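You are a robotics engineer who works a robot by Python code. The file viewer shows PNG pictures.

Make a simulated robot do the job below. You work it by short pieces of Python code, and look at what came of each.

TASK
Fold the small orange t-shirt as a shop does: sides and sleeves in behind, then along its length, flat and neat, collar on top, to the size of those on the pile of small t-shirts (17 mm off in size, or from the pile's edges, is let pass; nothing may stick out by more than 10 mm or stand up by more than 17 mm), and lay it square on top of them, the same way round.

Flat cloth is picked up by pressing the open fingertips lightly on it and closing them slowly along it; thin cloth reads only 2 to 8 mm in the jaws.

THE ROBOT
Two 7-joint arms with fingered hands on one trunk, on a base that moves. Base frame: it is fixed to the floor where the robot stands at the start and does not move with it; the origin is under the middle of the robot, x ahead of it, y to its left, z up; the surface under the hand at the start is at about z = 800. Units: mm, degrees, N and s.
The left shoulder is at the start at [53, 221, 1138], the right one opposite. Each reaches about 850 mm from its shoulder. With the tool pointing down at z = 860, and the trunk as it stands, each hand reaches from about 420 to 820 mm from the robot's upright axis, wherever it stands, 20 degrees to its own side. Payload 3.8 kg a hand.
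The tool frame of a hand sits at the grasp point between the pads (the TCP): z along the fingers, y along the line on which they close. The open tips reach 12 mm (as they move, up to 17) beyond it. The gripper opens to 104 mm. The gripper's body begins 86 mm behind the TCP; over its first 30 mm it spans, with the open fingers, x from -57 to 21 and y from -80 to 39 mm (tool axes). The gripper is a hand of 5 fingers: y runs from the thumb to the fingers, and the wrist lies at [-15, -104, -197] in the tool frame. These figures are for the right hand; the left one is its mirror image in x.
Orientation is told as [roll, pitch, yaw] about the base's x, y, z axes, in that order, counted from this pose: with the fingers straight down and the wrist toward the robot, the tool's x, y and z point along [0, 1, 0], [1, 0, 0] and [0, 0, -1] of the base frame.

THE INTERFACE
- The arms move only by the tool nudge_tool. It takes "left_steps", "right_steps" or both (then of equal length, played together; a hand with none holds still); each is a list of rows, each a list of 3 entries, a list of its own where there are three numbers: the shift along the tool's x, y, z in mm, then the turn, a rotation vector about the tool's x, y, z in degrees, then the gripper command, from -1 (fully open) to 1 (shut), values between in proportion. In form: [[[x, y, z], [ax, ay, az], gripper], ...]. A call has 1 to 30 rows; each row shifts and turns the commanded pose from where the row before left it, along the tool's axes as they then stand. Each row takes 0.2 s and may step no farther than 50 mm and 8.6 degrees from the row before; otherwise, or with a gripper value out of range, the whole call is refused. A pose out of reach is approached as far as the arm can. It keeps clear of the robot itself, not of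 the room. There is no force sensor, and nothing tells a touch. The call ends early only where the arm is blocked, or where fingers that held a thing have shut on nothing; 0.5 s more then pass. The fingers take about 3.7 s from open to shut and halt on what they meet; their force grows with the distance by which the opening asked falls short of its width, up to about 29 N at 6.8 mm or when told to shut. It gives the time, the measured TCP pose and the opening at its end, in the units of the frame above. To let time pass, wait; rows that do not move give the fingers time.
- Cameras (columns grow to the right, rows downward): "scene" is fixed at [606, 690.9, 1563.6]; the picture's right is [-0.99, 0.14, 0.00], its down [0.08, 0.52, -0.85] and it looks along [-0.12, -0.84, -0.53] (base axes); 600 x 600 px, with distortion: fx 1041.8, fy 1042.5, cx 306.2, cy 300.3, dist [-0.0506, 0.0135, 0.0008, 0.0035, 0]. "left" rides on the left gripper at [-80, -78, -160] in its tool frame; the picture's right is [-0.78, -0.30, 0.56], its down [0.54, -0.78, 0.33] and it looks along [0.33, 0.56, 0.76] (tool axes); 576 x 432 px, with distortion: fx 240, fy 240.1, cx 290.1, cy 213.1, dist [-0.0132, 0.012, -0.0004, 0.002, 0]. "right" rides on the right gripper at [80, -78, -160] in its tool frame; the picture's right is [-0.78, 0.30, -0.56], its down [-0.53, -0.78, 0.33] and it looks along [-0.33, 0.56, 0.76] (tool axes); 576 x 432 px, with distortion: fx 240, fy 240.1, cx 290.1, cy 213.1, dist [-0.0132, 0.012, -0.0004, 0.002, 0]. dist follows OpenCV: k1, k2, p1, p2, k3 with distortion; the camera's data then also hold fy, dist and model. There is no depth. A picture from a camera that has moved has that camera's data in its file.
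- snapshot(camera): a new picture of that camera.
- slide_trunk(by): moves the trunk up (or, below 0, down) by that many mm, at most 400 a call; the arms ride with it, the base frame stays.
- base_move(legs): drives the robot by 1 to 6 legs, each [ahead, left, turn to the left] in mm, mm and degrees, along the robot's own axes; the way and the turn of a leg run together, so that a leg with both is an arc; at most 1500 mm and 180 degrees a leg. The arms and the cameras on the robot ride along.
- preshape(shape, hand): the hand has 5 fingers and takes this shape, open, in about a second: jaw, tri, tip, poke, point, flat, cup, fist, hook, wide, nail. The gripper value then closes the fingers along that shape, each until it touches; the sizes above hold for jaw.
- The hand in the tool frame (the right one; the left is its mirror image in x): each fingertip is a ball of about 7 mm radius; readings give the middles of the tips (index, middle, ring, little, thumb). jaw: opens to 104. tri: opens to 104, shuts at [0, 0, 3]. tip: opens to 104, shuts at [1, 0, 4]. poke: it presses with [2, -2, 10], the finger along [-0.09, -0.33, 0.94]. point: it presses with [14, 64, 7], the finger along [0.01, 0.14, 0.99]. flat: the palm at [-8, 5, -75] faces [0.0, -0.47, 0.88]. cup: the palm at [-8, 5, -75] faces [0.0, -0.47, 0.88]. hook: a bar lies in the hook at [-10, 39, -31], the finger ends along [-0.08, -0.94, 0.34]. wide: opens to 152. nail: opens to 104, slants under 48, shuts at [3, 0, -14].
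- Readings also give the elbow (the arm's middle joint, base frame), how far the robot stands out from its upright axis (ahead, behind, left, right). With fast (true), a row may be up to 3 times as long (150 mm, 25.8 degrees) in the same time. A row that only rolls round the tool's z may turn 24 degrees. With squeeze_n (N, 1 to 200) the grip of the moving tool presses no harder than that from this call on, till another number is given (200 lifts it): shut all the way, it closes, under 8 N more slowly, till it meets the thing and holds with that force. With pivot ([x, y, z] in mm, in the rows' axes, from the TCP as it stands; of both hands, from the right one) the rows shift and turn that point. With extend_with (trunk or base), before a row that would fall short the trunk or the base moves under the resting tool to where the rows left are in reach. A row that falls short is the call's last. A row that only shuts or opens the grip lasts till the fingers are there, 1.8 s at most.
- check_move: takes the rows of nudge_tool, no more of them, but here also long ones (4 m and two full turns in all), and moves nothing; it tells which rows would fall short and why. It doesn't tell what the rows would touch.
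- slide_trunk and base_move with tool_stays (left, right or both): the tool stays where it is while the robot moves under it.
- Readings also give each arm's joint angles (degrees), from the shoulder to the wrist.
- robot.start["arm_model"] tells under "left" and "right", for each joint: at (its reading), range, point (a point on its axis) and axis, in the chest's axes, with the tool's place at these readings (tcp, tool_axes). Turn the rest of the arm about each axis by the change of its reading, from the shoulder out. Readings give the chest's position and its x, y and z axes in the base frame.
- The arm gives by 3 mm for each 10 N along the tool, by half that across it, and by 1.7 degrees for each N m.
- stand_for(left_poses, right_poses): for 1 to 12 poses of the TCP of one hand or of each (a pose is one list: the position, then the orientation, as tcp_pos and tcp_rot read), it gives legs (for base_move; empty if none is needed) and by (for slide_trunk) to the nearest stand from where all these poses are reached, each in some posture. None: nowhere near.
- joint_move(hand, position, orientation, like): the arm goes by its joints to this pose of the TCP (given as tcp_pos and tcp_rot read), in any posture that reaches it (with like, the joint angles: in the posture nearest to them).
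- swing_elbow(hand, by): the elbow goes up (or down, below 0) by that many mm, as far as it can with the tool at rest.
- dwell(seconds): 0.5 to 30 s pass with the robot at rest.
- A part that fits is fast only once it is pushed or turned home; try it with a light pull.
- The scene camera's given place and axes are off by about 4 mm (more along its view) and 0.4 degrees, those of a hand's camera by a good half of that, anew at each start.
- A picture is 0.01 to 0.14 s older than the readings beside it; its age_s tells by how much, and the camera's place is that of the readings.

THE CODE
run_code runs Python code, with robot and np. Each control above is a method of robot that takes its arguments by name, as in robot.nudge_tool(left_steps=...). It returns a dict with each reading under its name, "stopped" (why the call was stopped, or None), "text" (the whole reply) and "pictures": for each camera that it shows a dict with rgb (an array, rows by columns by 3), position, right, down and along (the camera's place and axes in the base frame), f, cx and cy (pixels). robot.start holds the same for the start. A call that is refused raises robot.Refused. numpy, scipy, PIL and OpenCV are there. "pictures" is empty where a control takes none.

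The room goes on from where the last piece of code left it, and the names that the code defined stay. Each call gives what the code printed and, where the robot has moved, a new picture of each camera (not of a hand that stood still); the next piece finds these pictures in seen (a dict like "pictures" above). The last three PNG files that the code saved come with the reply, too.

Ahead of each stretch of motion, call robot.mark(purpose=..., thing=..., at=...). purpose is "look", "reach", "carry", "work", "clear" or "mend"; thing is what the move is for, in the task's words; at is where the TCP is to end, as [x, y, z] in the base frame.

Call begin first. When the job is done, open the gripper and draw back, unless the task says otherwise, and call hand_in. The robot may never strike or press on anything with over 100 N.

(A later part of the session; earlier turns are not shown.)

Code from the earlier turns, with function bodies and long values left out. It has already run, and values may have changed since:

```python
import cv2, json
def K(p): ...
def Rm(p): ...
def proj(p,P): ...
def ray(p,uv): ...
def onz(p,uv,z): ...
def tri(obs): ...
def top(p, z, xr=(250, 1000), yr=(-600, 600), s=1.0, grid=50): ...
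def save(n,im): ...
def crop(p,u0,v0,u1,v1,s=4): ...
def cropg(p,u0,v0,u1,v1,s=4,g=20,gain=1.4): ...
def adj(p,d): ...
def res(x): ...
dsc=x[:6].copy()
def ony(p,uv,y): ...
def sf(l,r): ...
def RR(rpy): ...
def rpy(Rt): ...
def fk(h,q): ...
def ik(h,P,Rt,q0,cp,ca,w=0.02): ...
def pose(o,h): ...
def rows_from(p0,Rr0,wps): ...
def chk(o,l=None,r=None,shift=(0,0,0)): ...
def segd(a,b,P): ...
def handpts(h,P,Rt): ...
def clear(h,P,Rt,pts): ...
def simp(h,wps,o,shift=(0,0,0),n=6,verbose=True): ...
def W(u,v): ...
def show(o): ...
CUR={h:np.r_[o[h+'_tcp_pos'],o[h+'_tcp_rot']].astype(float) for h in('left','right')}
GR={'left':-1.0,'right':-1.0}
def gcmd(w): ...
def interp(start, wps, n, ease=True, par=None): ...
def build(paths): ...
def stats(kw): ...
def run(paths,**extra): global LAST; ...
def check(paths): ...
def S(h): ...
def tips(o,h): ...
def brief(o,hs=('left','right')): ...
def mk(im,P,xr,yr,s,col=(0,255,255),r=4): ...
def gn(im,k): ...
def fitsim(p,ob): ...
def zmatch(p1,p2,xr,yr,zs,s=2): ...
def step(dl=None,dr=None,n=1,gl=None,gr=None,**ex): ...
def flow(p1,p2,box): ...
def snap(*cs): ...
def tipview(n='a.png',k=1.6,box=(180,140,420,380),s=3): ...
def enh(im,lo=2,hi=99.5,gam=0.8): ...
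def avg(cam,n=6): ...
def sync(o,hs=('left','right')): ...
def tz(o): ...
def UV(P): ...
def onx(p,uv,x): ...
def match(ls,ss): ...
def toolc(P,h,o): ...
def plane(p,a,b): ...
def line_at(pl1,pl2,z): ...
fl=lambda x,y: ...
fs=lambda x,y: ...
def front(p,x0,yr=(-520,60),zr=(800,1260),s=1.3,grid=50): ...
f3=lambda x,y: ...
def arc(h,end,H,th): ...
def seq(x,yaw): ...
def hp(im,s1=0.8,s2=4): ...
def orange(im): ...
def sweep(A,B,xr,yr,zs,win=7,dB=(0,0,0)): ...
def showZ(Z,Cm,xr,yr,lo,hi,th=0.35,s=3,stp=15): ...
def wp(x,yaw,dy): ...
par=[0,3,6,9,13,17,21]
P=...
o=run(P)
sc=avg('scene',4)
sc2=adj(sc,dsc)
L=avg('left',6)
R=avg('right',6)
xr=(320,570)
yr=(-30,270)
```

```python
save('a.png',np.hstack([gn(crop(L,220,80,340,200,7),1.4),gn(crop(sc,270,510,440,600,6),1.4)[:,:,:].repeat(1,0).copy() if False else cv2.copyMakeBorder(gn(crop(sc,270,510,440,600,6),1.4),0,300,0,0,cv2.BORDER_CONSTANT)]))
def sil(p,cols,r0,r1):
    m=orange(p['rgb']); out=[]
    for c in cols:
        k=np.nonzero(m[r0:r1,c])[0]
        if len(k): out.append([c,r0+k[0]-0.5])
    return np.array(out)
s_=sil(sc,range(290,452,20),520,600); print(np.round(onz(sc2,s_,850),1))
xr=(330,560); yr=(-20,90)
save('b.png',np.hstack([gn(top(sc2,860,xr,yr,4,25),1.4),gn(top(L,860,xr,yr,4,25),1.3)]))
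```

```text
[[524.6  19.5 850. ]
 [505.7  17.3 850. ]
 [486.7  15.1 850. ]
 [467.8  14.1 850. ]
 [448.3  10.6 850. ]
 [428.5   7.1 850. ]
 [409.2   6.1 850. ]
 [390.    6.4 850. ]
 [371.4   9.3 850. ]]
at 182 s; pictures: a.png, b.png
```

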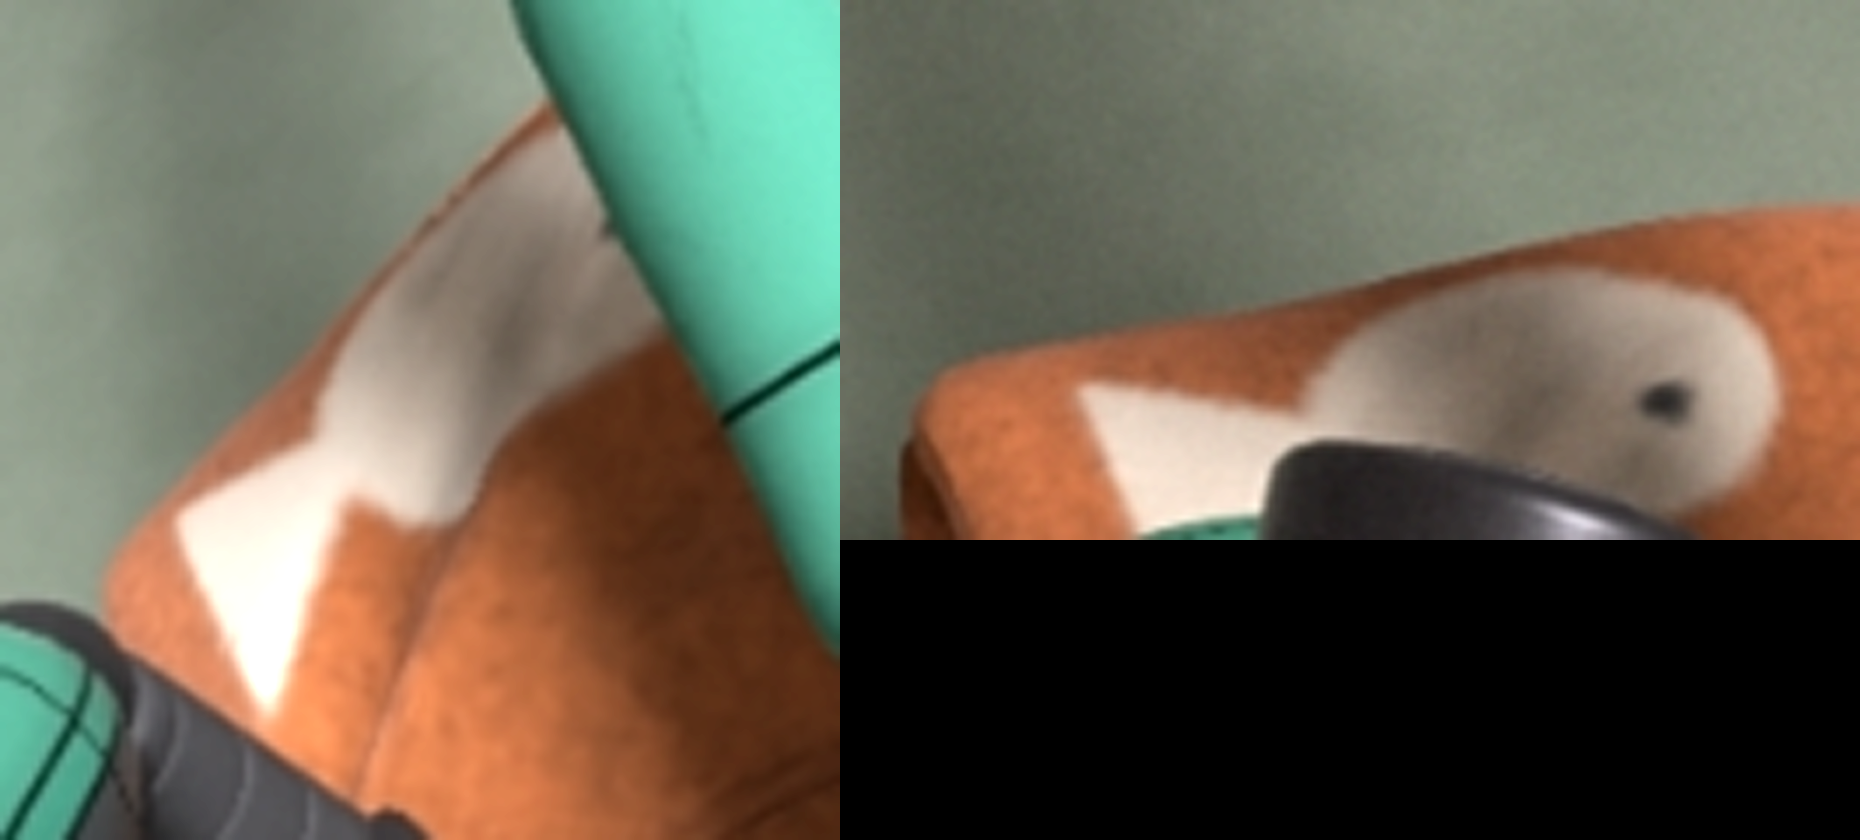

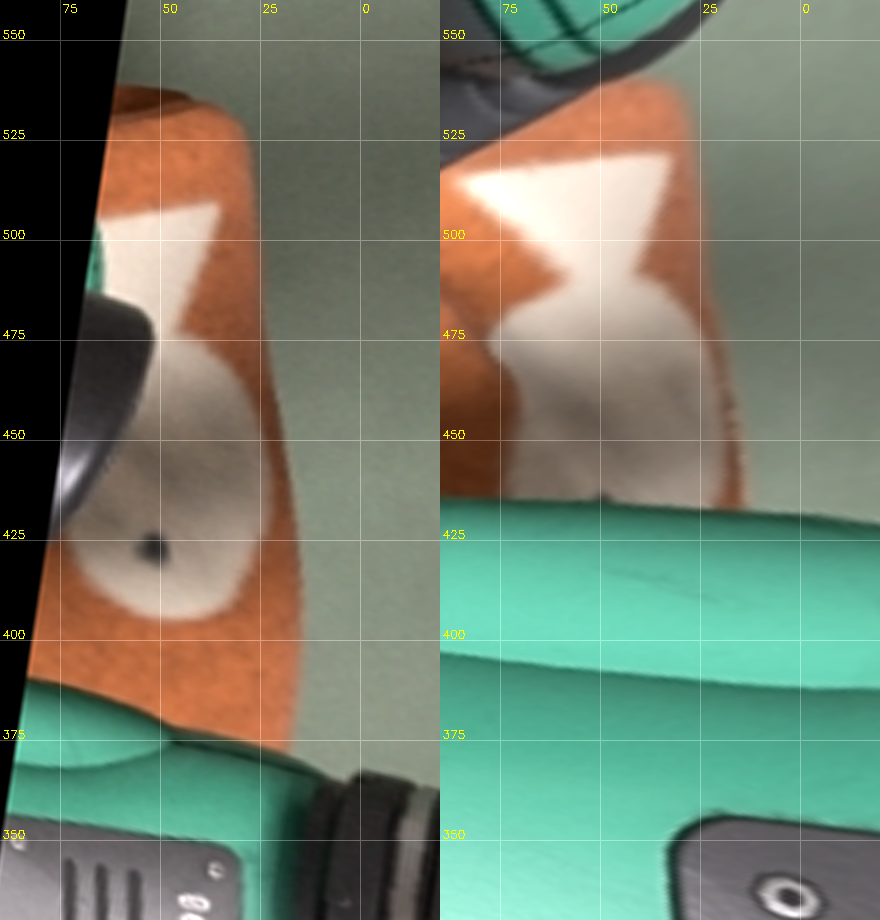

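```python
o=step([0,1,5],[1,4,4],n=2)
robot.mark(purpose='clear',thing='folded orange t-shirt on the pile',at=[501,255,915])
o=step([0,20,1],[0,20,1],n=9,gl=gcmd(46),gr=gcmd(46),squeeze_n=7); brief(o)
Q=tipview('a.png',box=(160,150,420,410))
```

```text
t 184.5 stopped None
left [501.6, 206.7, 867.6] [0.0, -0.2, -90.0] d [0.1, -0.3, -0.4] w 43.9 tips [[-6.6, 29.4, 4.3], [10.6, 29.9, 3.7], [27.2, 31.1, -0.3], [42.1, 32.3, -12.0], [-0.2, -29.7, 2.9]] q [87.0, 61.6, -86.5, 89.5, 119.6, -67.9, -71.1] elb [214.9, 439.0, 1106.9]
right [371.0, 209.8, 866.9] [-0.1, 0.0, 90.0] d [-0.5, -0.2, -0.1] w 43.7 tips [[6.0, 29.7, 4.3], [-11.3, 29.1, 3.8], [-26.6, 31.0, 0.2], [-43.5, 32.0, -11.9], [-0.4, -30.9, 2.9]] q [78.2, 0.2, -82.4, 87.6, 72.6, -59.2, -6.0] elb [328.2, -217.9, 1040.0]
at 185 s; pictures: scene, right, left, a.png
```

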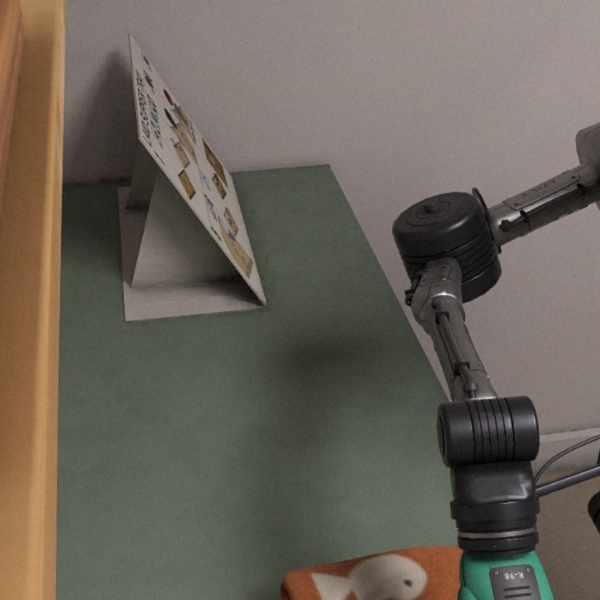

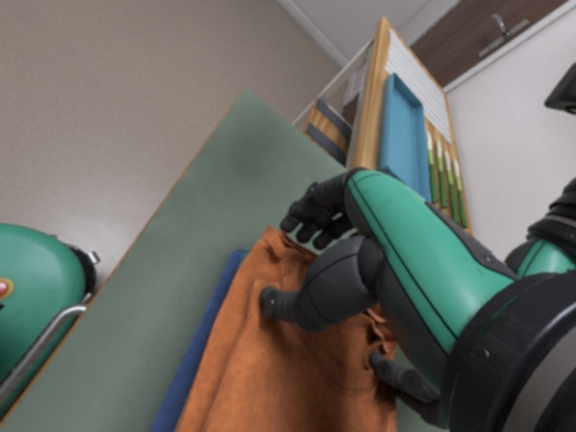

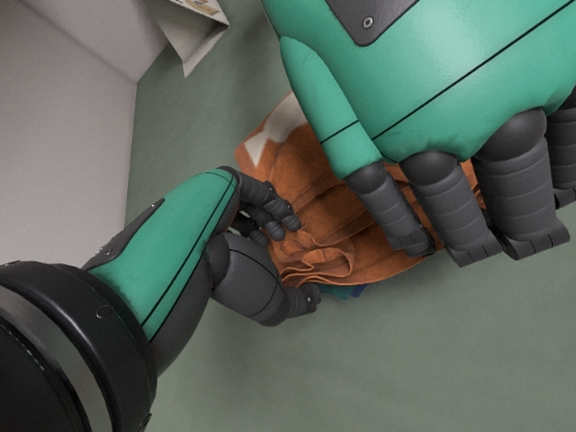

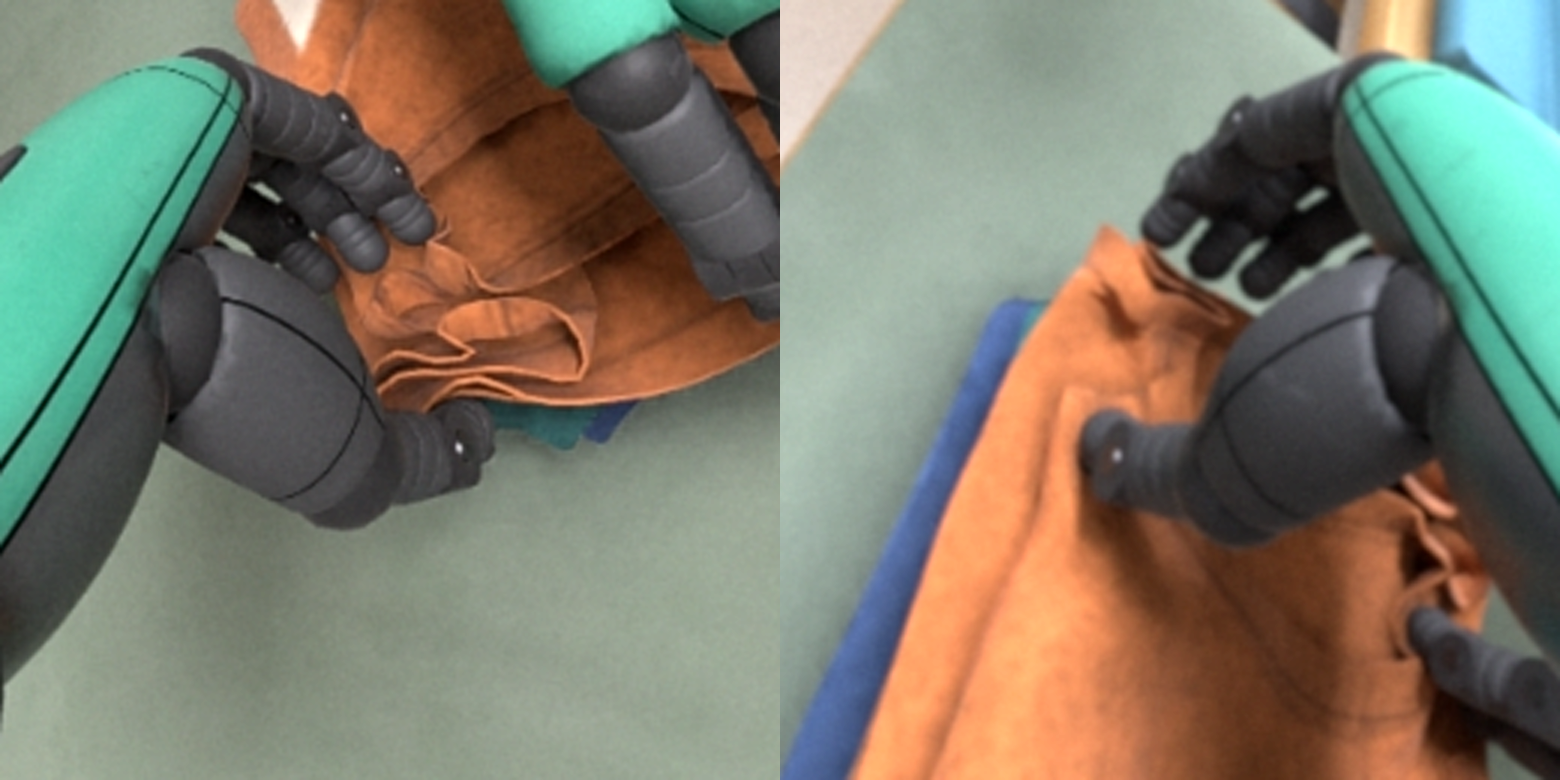

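```python
g=gcmd(46)
a=CUR['left']; b=CUR['right']
P={'left':interp(S('left'),[[a[0]-1,a[1]+14,865,0,0,-90,g],[a[0]-1,a[1]+52,863,0,0,-90,g],[a[0],a[1]+64,885,0,0,-90,g],[a[0]+4,a[1]+66,935,0,0,-90,g]],14),
   'right':interp(S('right'),[[b[0]+4,b[1]+14,864,0,0,90,g],[b[0]+5,b[1]+52,862,0,0,90,g],[b[0]+4,b[1]+62,885,0,0,90,g],[b[0]-4,b[1]+50,935,0,0,90,g]],14)}
check(P)
o=run(P); brief(o)
sc=avg('scene',6); sc2=adj(sc,dsc); L=avg('left',8); R=avg('right',8)
xr=(320,570); yr=(-10,280)
save('a.png',np.hstack([gn(top(R,852,xr,yr,2.6,25),1.6),gn(top(L,852,xr,yr,2.6,25),1.5)]))
```

```text
{'left_steps': (14, np.float64(13.7), np.float64(0.0)), 'right_steps': (14, np.float64(14.0), np.float64(0.0))}
every row is in reach
t 188.0 stopped None
left [506.3, 273.1, 935.3] [0.0, -0.3, -90.0] d [0.8, 0.1, 0.3] w 45.3 tips [[-6.6, 29.4, 4.3], [10.6, 29.9, 3.7], [27.2, 31.1, -0.3], [42.1, 32.3, -12.0], [0.2, -31.0, 2.3]] q [93.4, 65.9, -83.7, 83.7, 123.5, -80.3, -75.0] elb [199.2, 449.9, 1127.0]
right [366.6, 260.3, 935.5] [-0.1, 0.0, 89.9] d [-0.9, 0.3, 0.5] w 44.0 tips [[6.0, 29.7, 4.3], [-11.3, 29.1, 3.8], [-26.6, 31.0, 0.2], [-43.5, 32.0, -11.9], [-0.4, -30.9, 2.9]] q [93.5, -9.4, -85.7, 78.3, 85.7, -57.0, -3.2] elb [335.9, -169.9, 1113.8]
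at 188 s; pictures: scene, right, left, a.png
```

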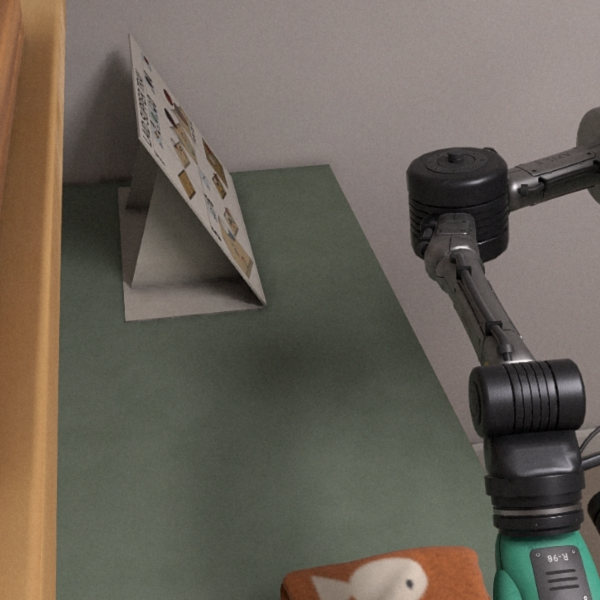

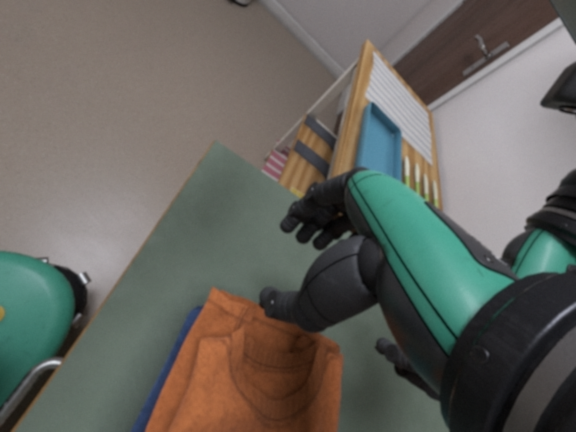

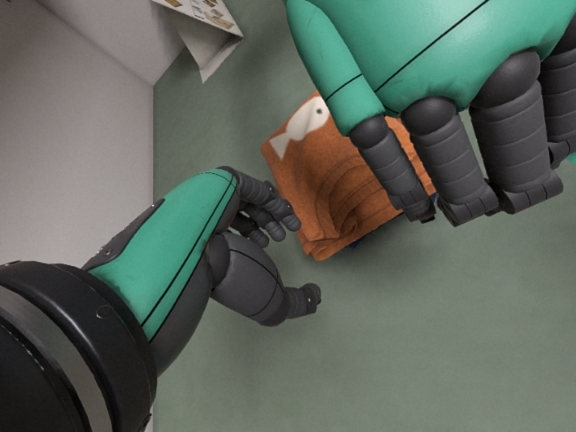

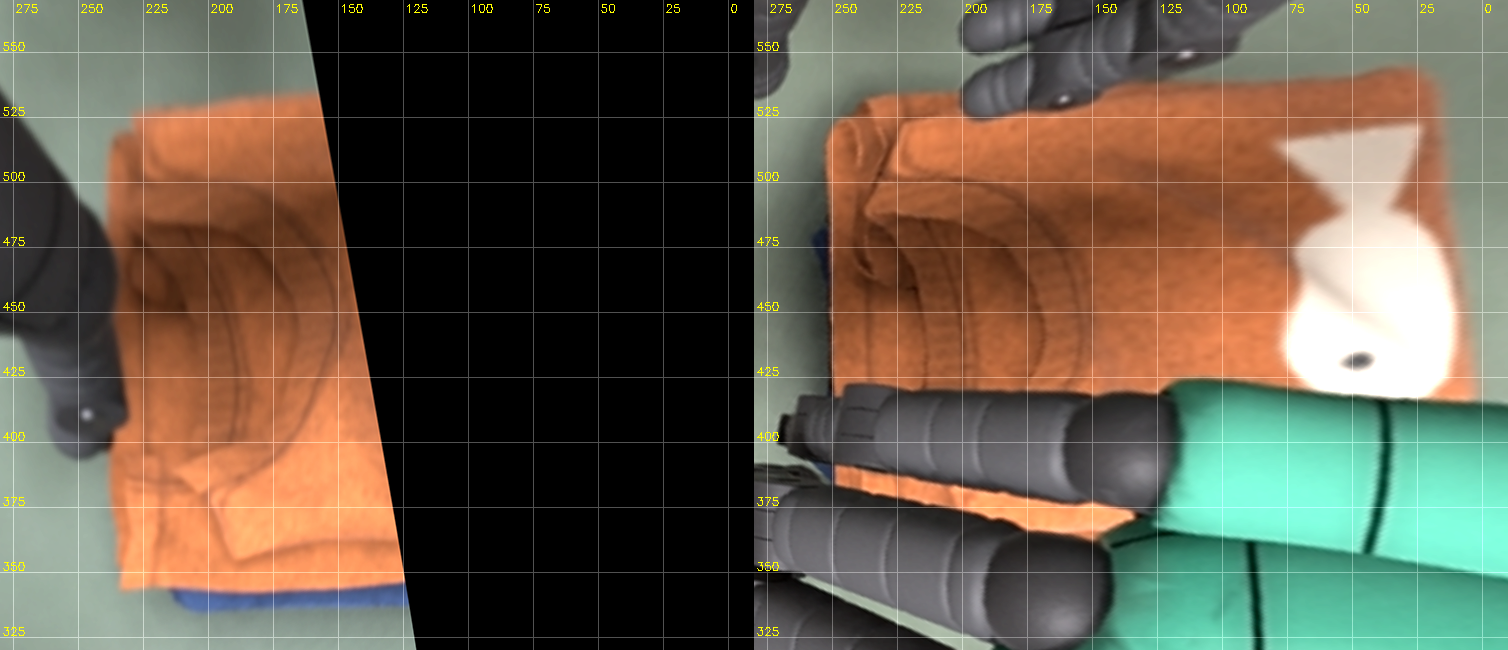

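```python
sc=avg('scene',12); sc2=adj(sc,dsc); L=avg('left',16); R=avg('right',16)
L1,R1,S1=L,R,sc2
def orange2(im):
    f=im.astype(np.float32); return ((f[...,0]>1.05*f[...,1])&(f[...,0]>45)).astype(np.float32)
def bestd(A,B,xr,yr,zs,dxs,dys=(0,)):
    out=[]
    for dx in dxs:
        for dy in dys:
            Z,Cm=sweep(A,B,xr,yr,zs,dB=(dx,dy,0)); out.append((round(float(Cm[Cm>0].mean()),3),dx,dy))
    return sorted(out)[::-1][:4]
zs=np.arange(830,880,1.)
xr=(335,550); yr=(120,260)
b=bestd(L,R,xr,yr,zs[::2],range(0,16,2),(0,)); print(b)
Z,Cm=sweep(L,R,xr,yr,zs,win=6,dB=(b[0][1],0,0))
save('a.png',np.hstack([showZ(Z,Cm,xr,yr,830,880,0.35,4,12),gn(top(L,850,xr,yr,4,25),1.5),gn(top(R,850,xr,yr,4,25),1.6)]))
save('b.png',np.hstack([gn(crop(R,130,270,360,432,4),1.7),gn(crop(L,250,110,450,272,4),1.6)]))
save('c.png',gn(crop(sc,270,520,510,600,5),1.4))
s_=sil(sc,range(290,475,20),520,600); print(np.round(onz(sc2,s_,850),1))
```

```text
[(0.596, 0, 0), (0.508, 2, 0), (0.46, 4, 0), (0.457, 6, 0)]
[[524.9  21.9 850. ]
 [506.1  19.7 850. ]
 [487.2  17.5 850. ]
 [468.3  16.6 850. ]
 [448.8  13.1 850. ]
 [429.3  10.9 850. ]
 [409.7   8.7 850. ]
 [390.6   9.  850. ]
 [372.1  11.8 850. ]
 [354.2  17.1 850. ]]
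at 188 s; pictures: a.png, b.png, c.png
```

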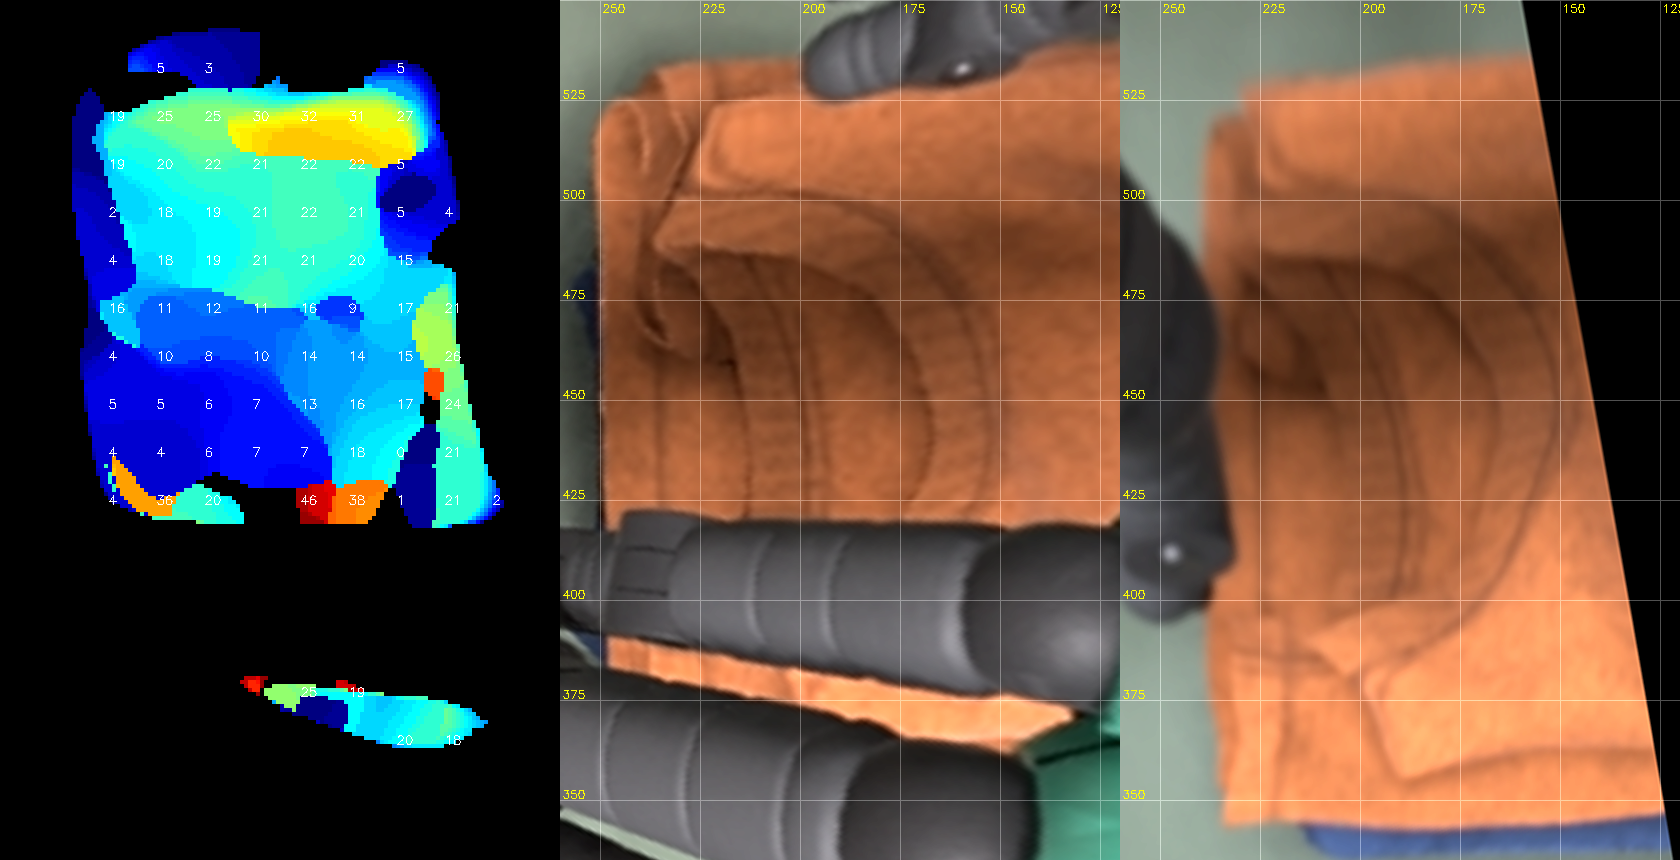

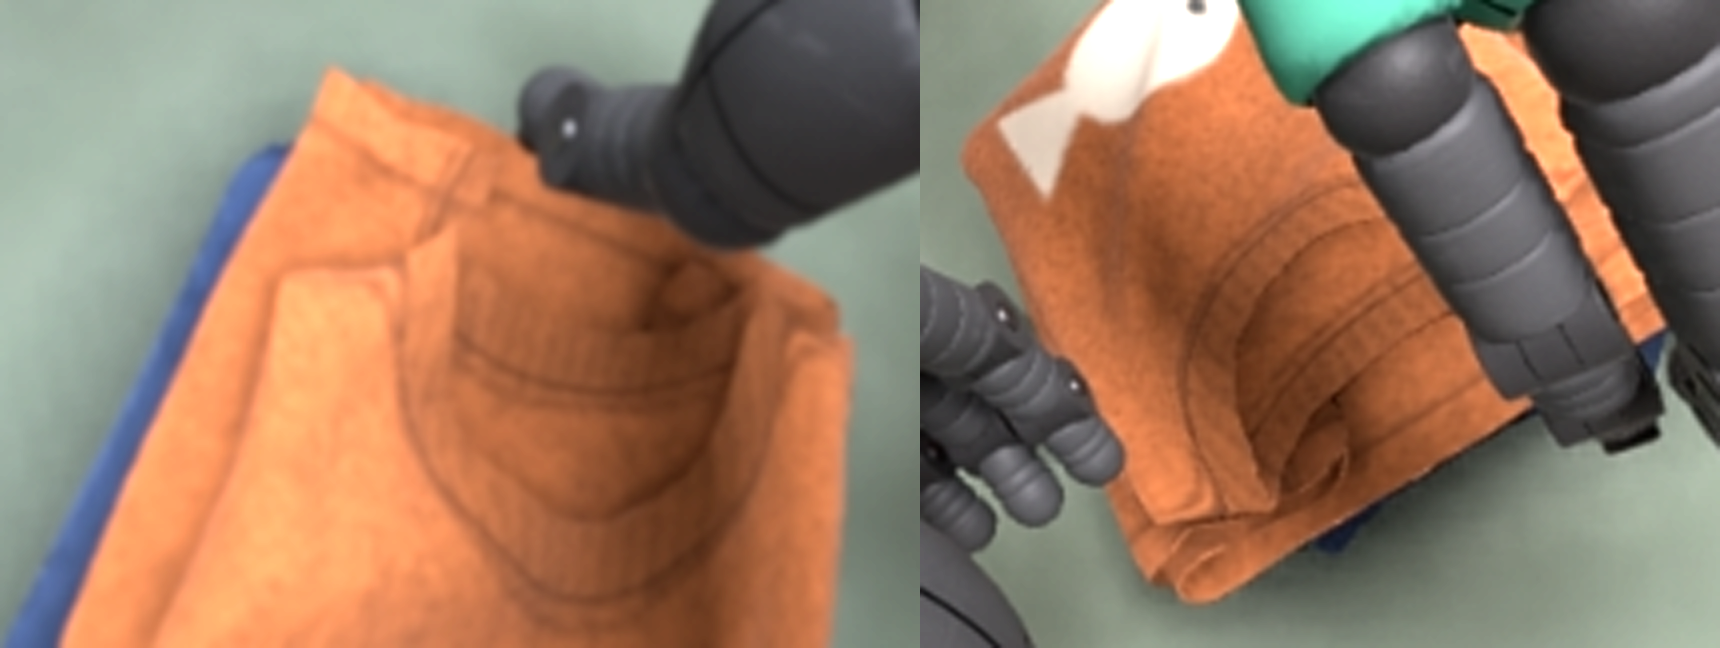

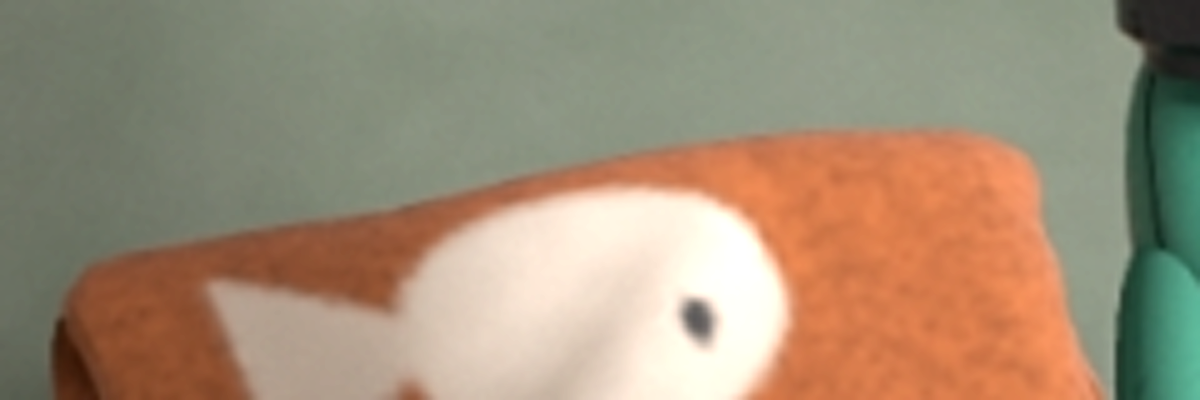

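```python
robot.mark(purpose='mend',thing='shoulders of the folded orange t-shirt',at=[494,221,858])
P={'left':interp(S('left'),[[494,221,888,0,0,-90,gcmd(36)]],6),'right':interp(S('right'),[[374,194,888,0,0,90,gcmd(40)]],6)}
o=run(P); brief(o)
L=avg('left',16); R=avg('right',16); L2,R2=L,R
zs=np.arange(826,876,1.); xr=(335,550); yr=(120,260)
ims=[]
for A,B in((R1,R2),(L1,L2)):
    Z,Cm=sweep(A,B,xr,yr,zs,win=5); ims.append(showZ(Z,Cm,xr,yr,830,875,0.5,4,10))
save('a.png',np.hstack([ims[0],gn(top(R2,850,xr,yr,4,25),1.6)]))
save('b.png',np.hstack([ims[1],gn(top(L2,850,xr,yr,4,25),1.5)]))
```

```text
t 189.7 stopped None
left [494.4, 221.3, 887.9] [0.0, -0.1, -90.0] d [0.4, 0.3, -0.1] w 36.9 tips [[-6.0, 25.3, 3.9], [10.7, 25.0, 3.8], [27.1, 27.0, -0.2], [41.9, 27.4, -11.7], [0.1, -25.0, 2.2]] q [88.2, 64.4, -85.2, 91.1, 120.3, -70.6, -70.8] elb [203.8, 446.0, 1113.1]
right [372.9, 194.6, 888.1] [0.0, 0.0, 90.0] d [-1.1, 0.6, 0.1] w 39.6 tips [[5.4, 27.6, 4.2], [-10.4, 27.8, 3.7], [-26.9, 28.8, -0.6], [-43.1, 30.7, -11.1], [0.3, -27.2, 2.9]] q [89.3, 3.8, -89.6, 91.0, 82.7, -53.0, -3.5] elb [342.9, -235.9, 1091.0]
at 190 s; pictures: scene, right, left, a.png, b.png
```

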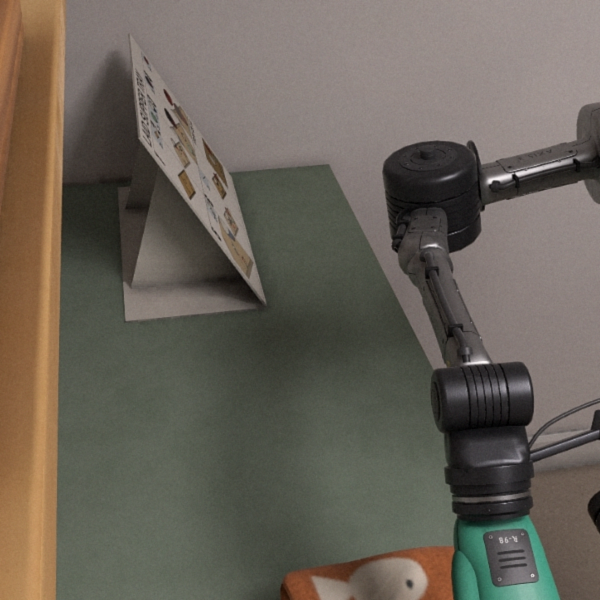

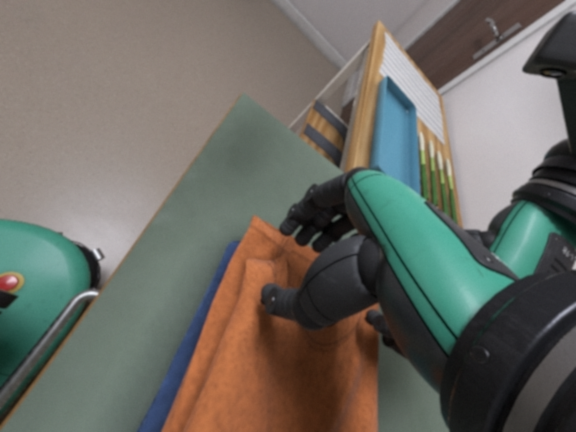

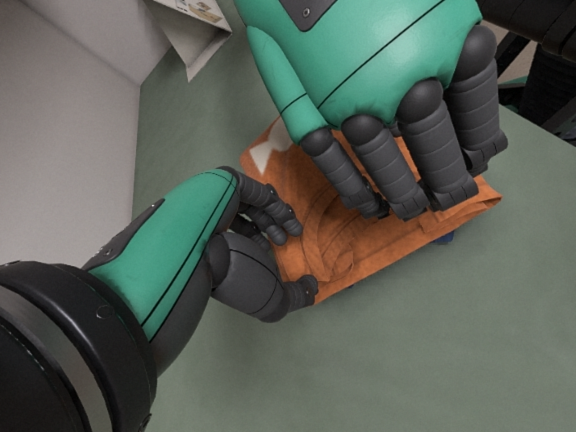

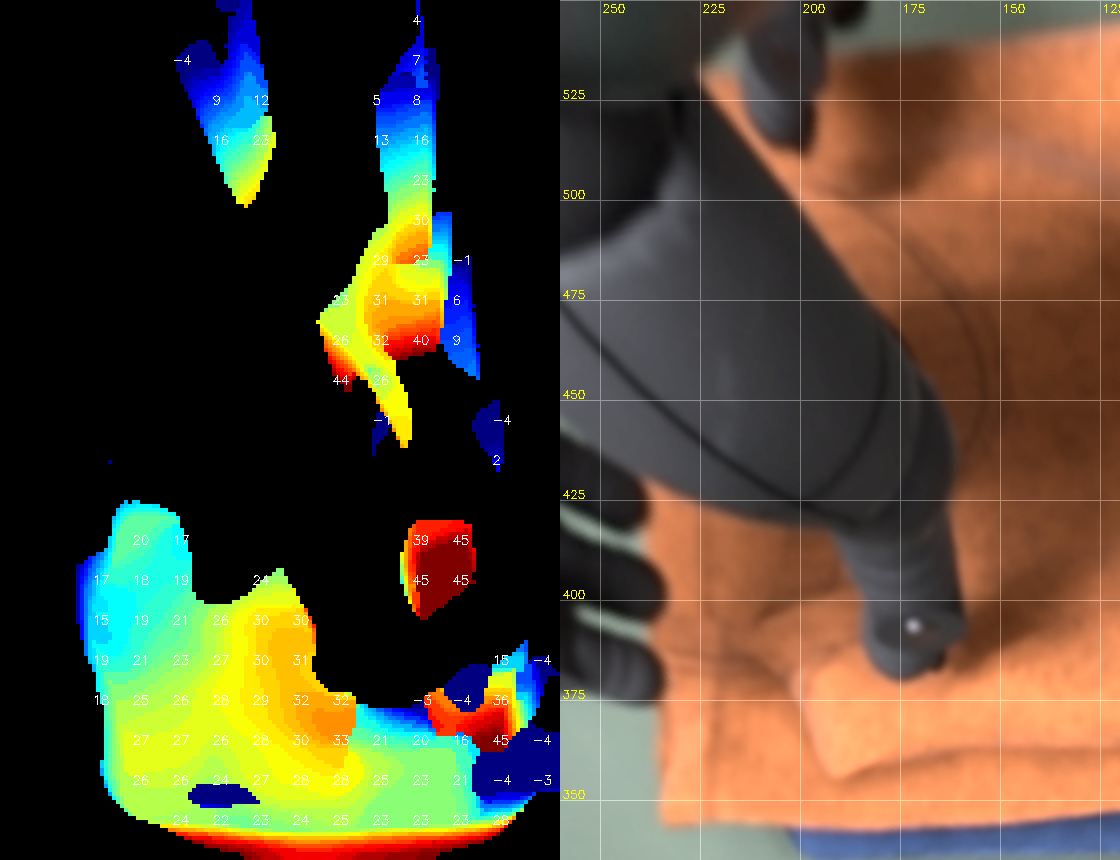

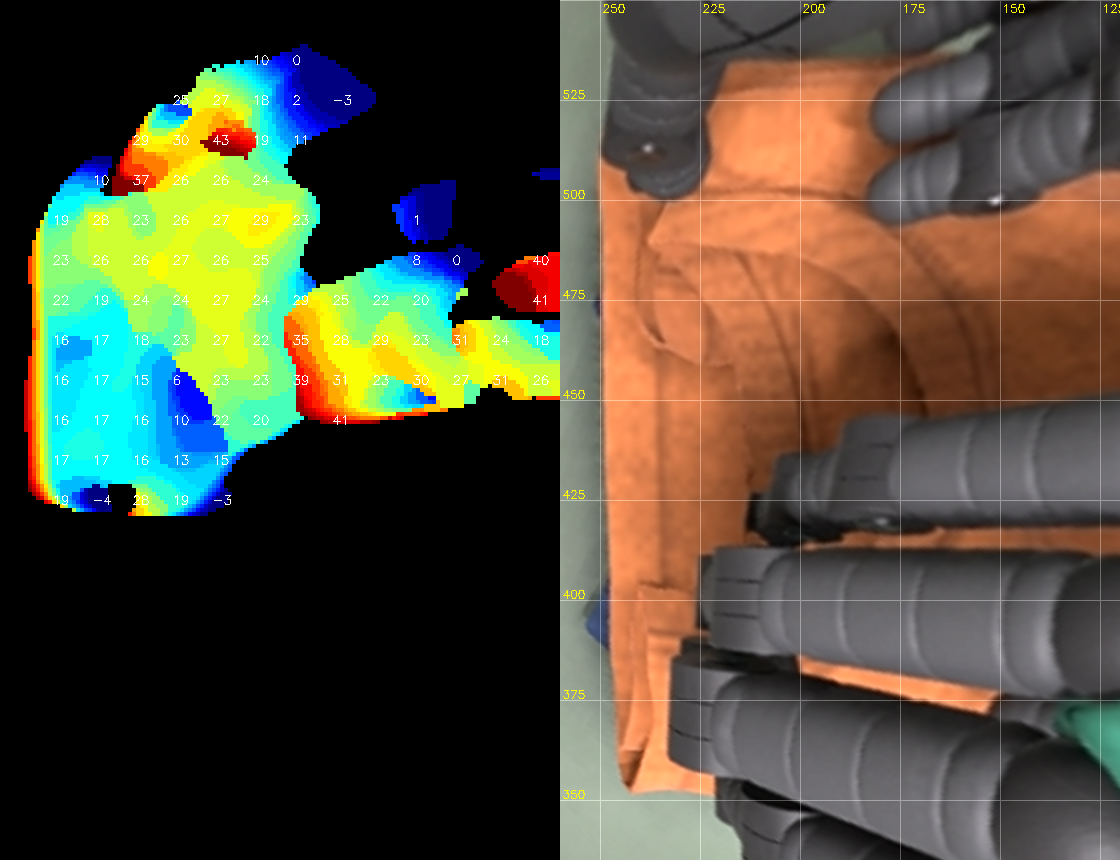

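```python
robot.mark(purpose='mend',thing='near shoulder of the folded orange t-shirt',at=[379,183,863])
o=step(None,[5,0,-25],n=4); brief(o,('right',))
o=step(None,[0,-10,0],n=6,gr=gcmd(16),squeeze_n=6); brief(o,('right',))
Q=snap('left','right')
save('a.png',np.hstack([gn(crop(Q['left'],300,130,540,330,4),1.5),gn(crop(Q['right'],170,180,410,380,4),1.7)]))
```

```text
t 190.9 stopped None
right [378.0, 194.3, 863.3] [0.0, 0.1, 90.0] d [-1.0, 0.3, 0.3] w 39.7 tips [[5.4, 27.6, 4.2], [-10.4, 27.8, 3.7], [-26.9, 28.8, -0.6], [-43.1, 30.7, -11.1], [0.3, -27.2, 2.9]] q [86.9, 3.5, -91.0, 89.0, 81.5, -51.3, -5.4] elb [340.1, -235.0, 1077.9]
t 192.6 stopped None
right [378.1, 184.5, 862.7] [0.0, 0.0, 90.0] d [-0.9, 0.5, -0.3] w 21.9 tips [[6.6, 15.0, 3.3], [-11.9, 17.5, 2.9], [-27.3, 14.8, -0.3], [-43.3, 16.2, -11.5], [0.5, -12.5, 1.0]] q [86.7, 5.4, -91.0, 91.0, 81.3, -51.3, -5.3] elb [340.0, -244.8, 1077.0]
at 193 s; pictures: scene, right, a.png
```

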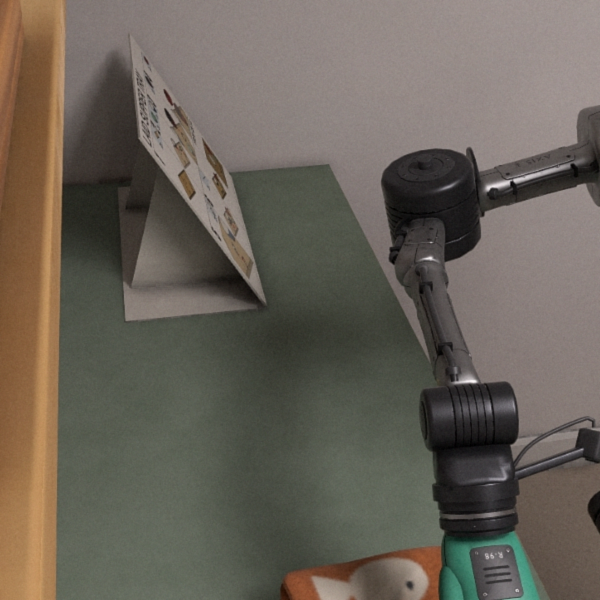

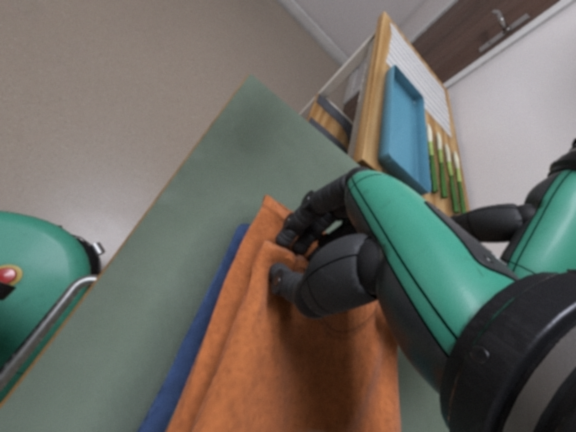

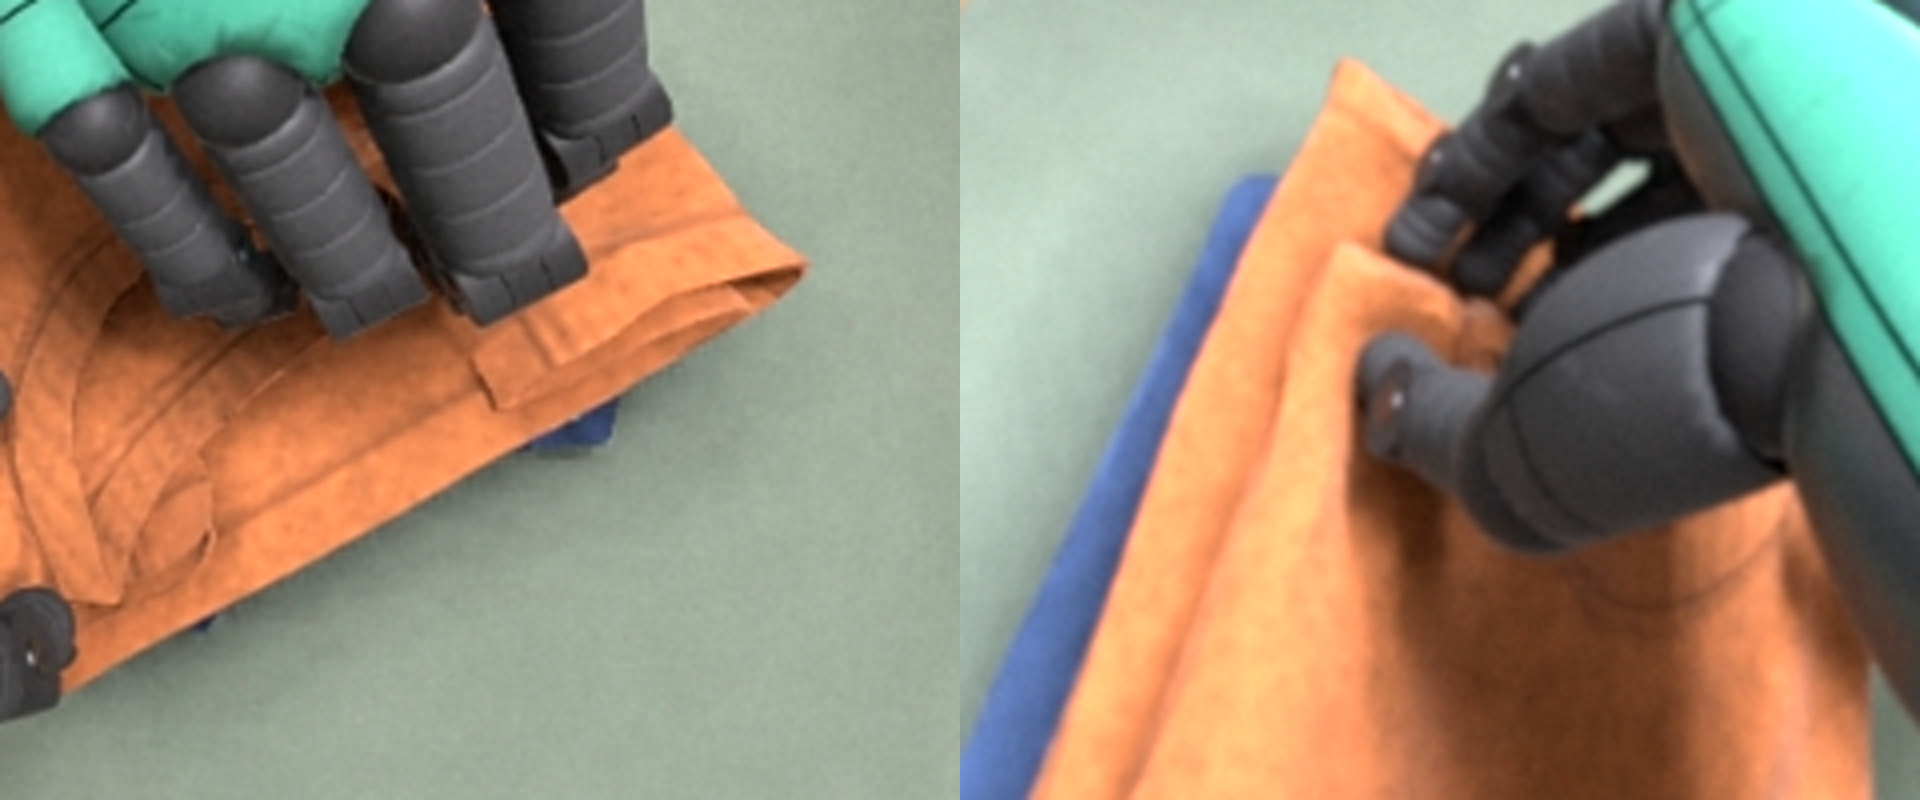

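```python
o=step(None,[0,0,-5],n=2); brief(o,('right',))
o=step(None,[0,-2,0],n=4,gr=1,squeeze_n=12); brief(o,('right',))
o=step(None,[0,9,9],n=4); brief(o,('right',))
Q=snap('left','right')
save('a.png',np.hstack([gn(crop(Q['left'],300,130,540,330,4),1.5),gn(crop(Q['right'],170,180,410,380,4),1.7)]))
```

```text
t 193.7 stopped None
right [378.2, 184.7, 858.9] [0.0, 0.1, 90.0] d [-0.8, 0.7, 0.9] w 14.3 tips [[6.6, 11.7, 2.9], [-11.5, 13.9, 2.4], [-27.7, 8.6, -0.6], [-43.7, 11.0, -11.6], [0.1, -10.0, 1.2]] q [86.3, 5.3, -91.2, 90.6, 81.1, -51.0, -5.6] elb [339.9, -243.9, 1075.1]
t 195.0 stopped None
right [377.5, 183.0, 858.4] [0.0, 0.1, 90.0] d [-1.5, 1.0, 0.4] w 7.0 tips [[6.1, 8.8, 3.0], [-11.2, 10.6, 2.7], [-27.5, 5.7, -0.3], [-41.9, 7.9, -12.5], [1.7, -4.4, 0.7]] q [86.3, 5.7, -91.3, 91.2, 80.9, -51.0, -5.4] elb [340.1, -246.1, 1075.0]
t 196.3 stopped None
right [377.6, 191.4, 866.8] [0.0, 0.1, 90.0] d [-1.4, 0.4, -0.2] w 6.0 tips [[6.1, 8.8, 3.0], [-10.5, 7.9, 2.8], [-27.2, 2.9, 0.3], [-43.4, 7.4, -11.6], [1.7, -4.4, 0.7]] q [86.9, 4.1, -90.5, 89.8, 81.4, -51.8, -5.2] elb [340.2, -237.9, 1077.8]
at 196 s; pictures: scene, right, a.png
```

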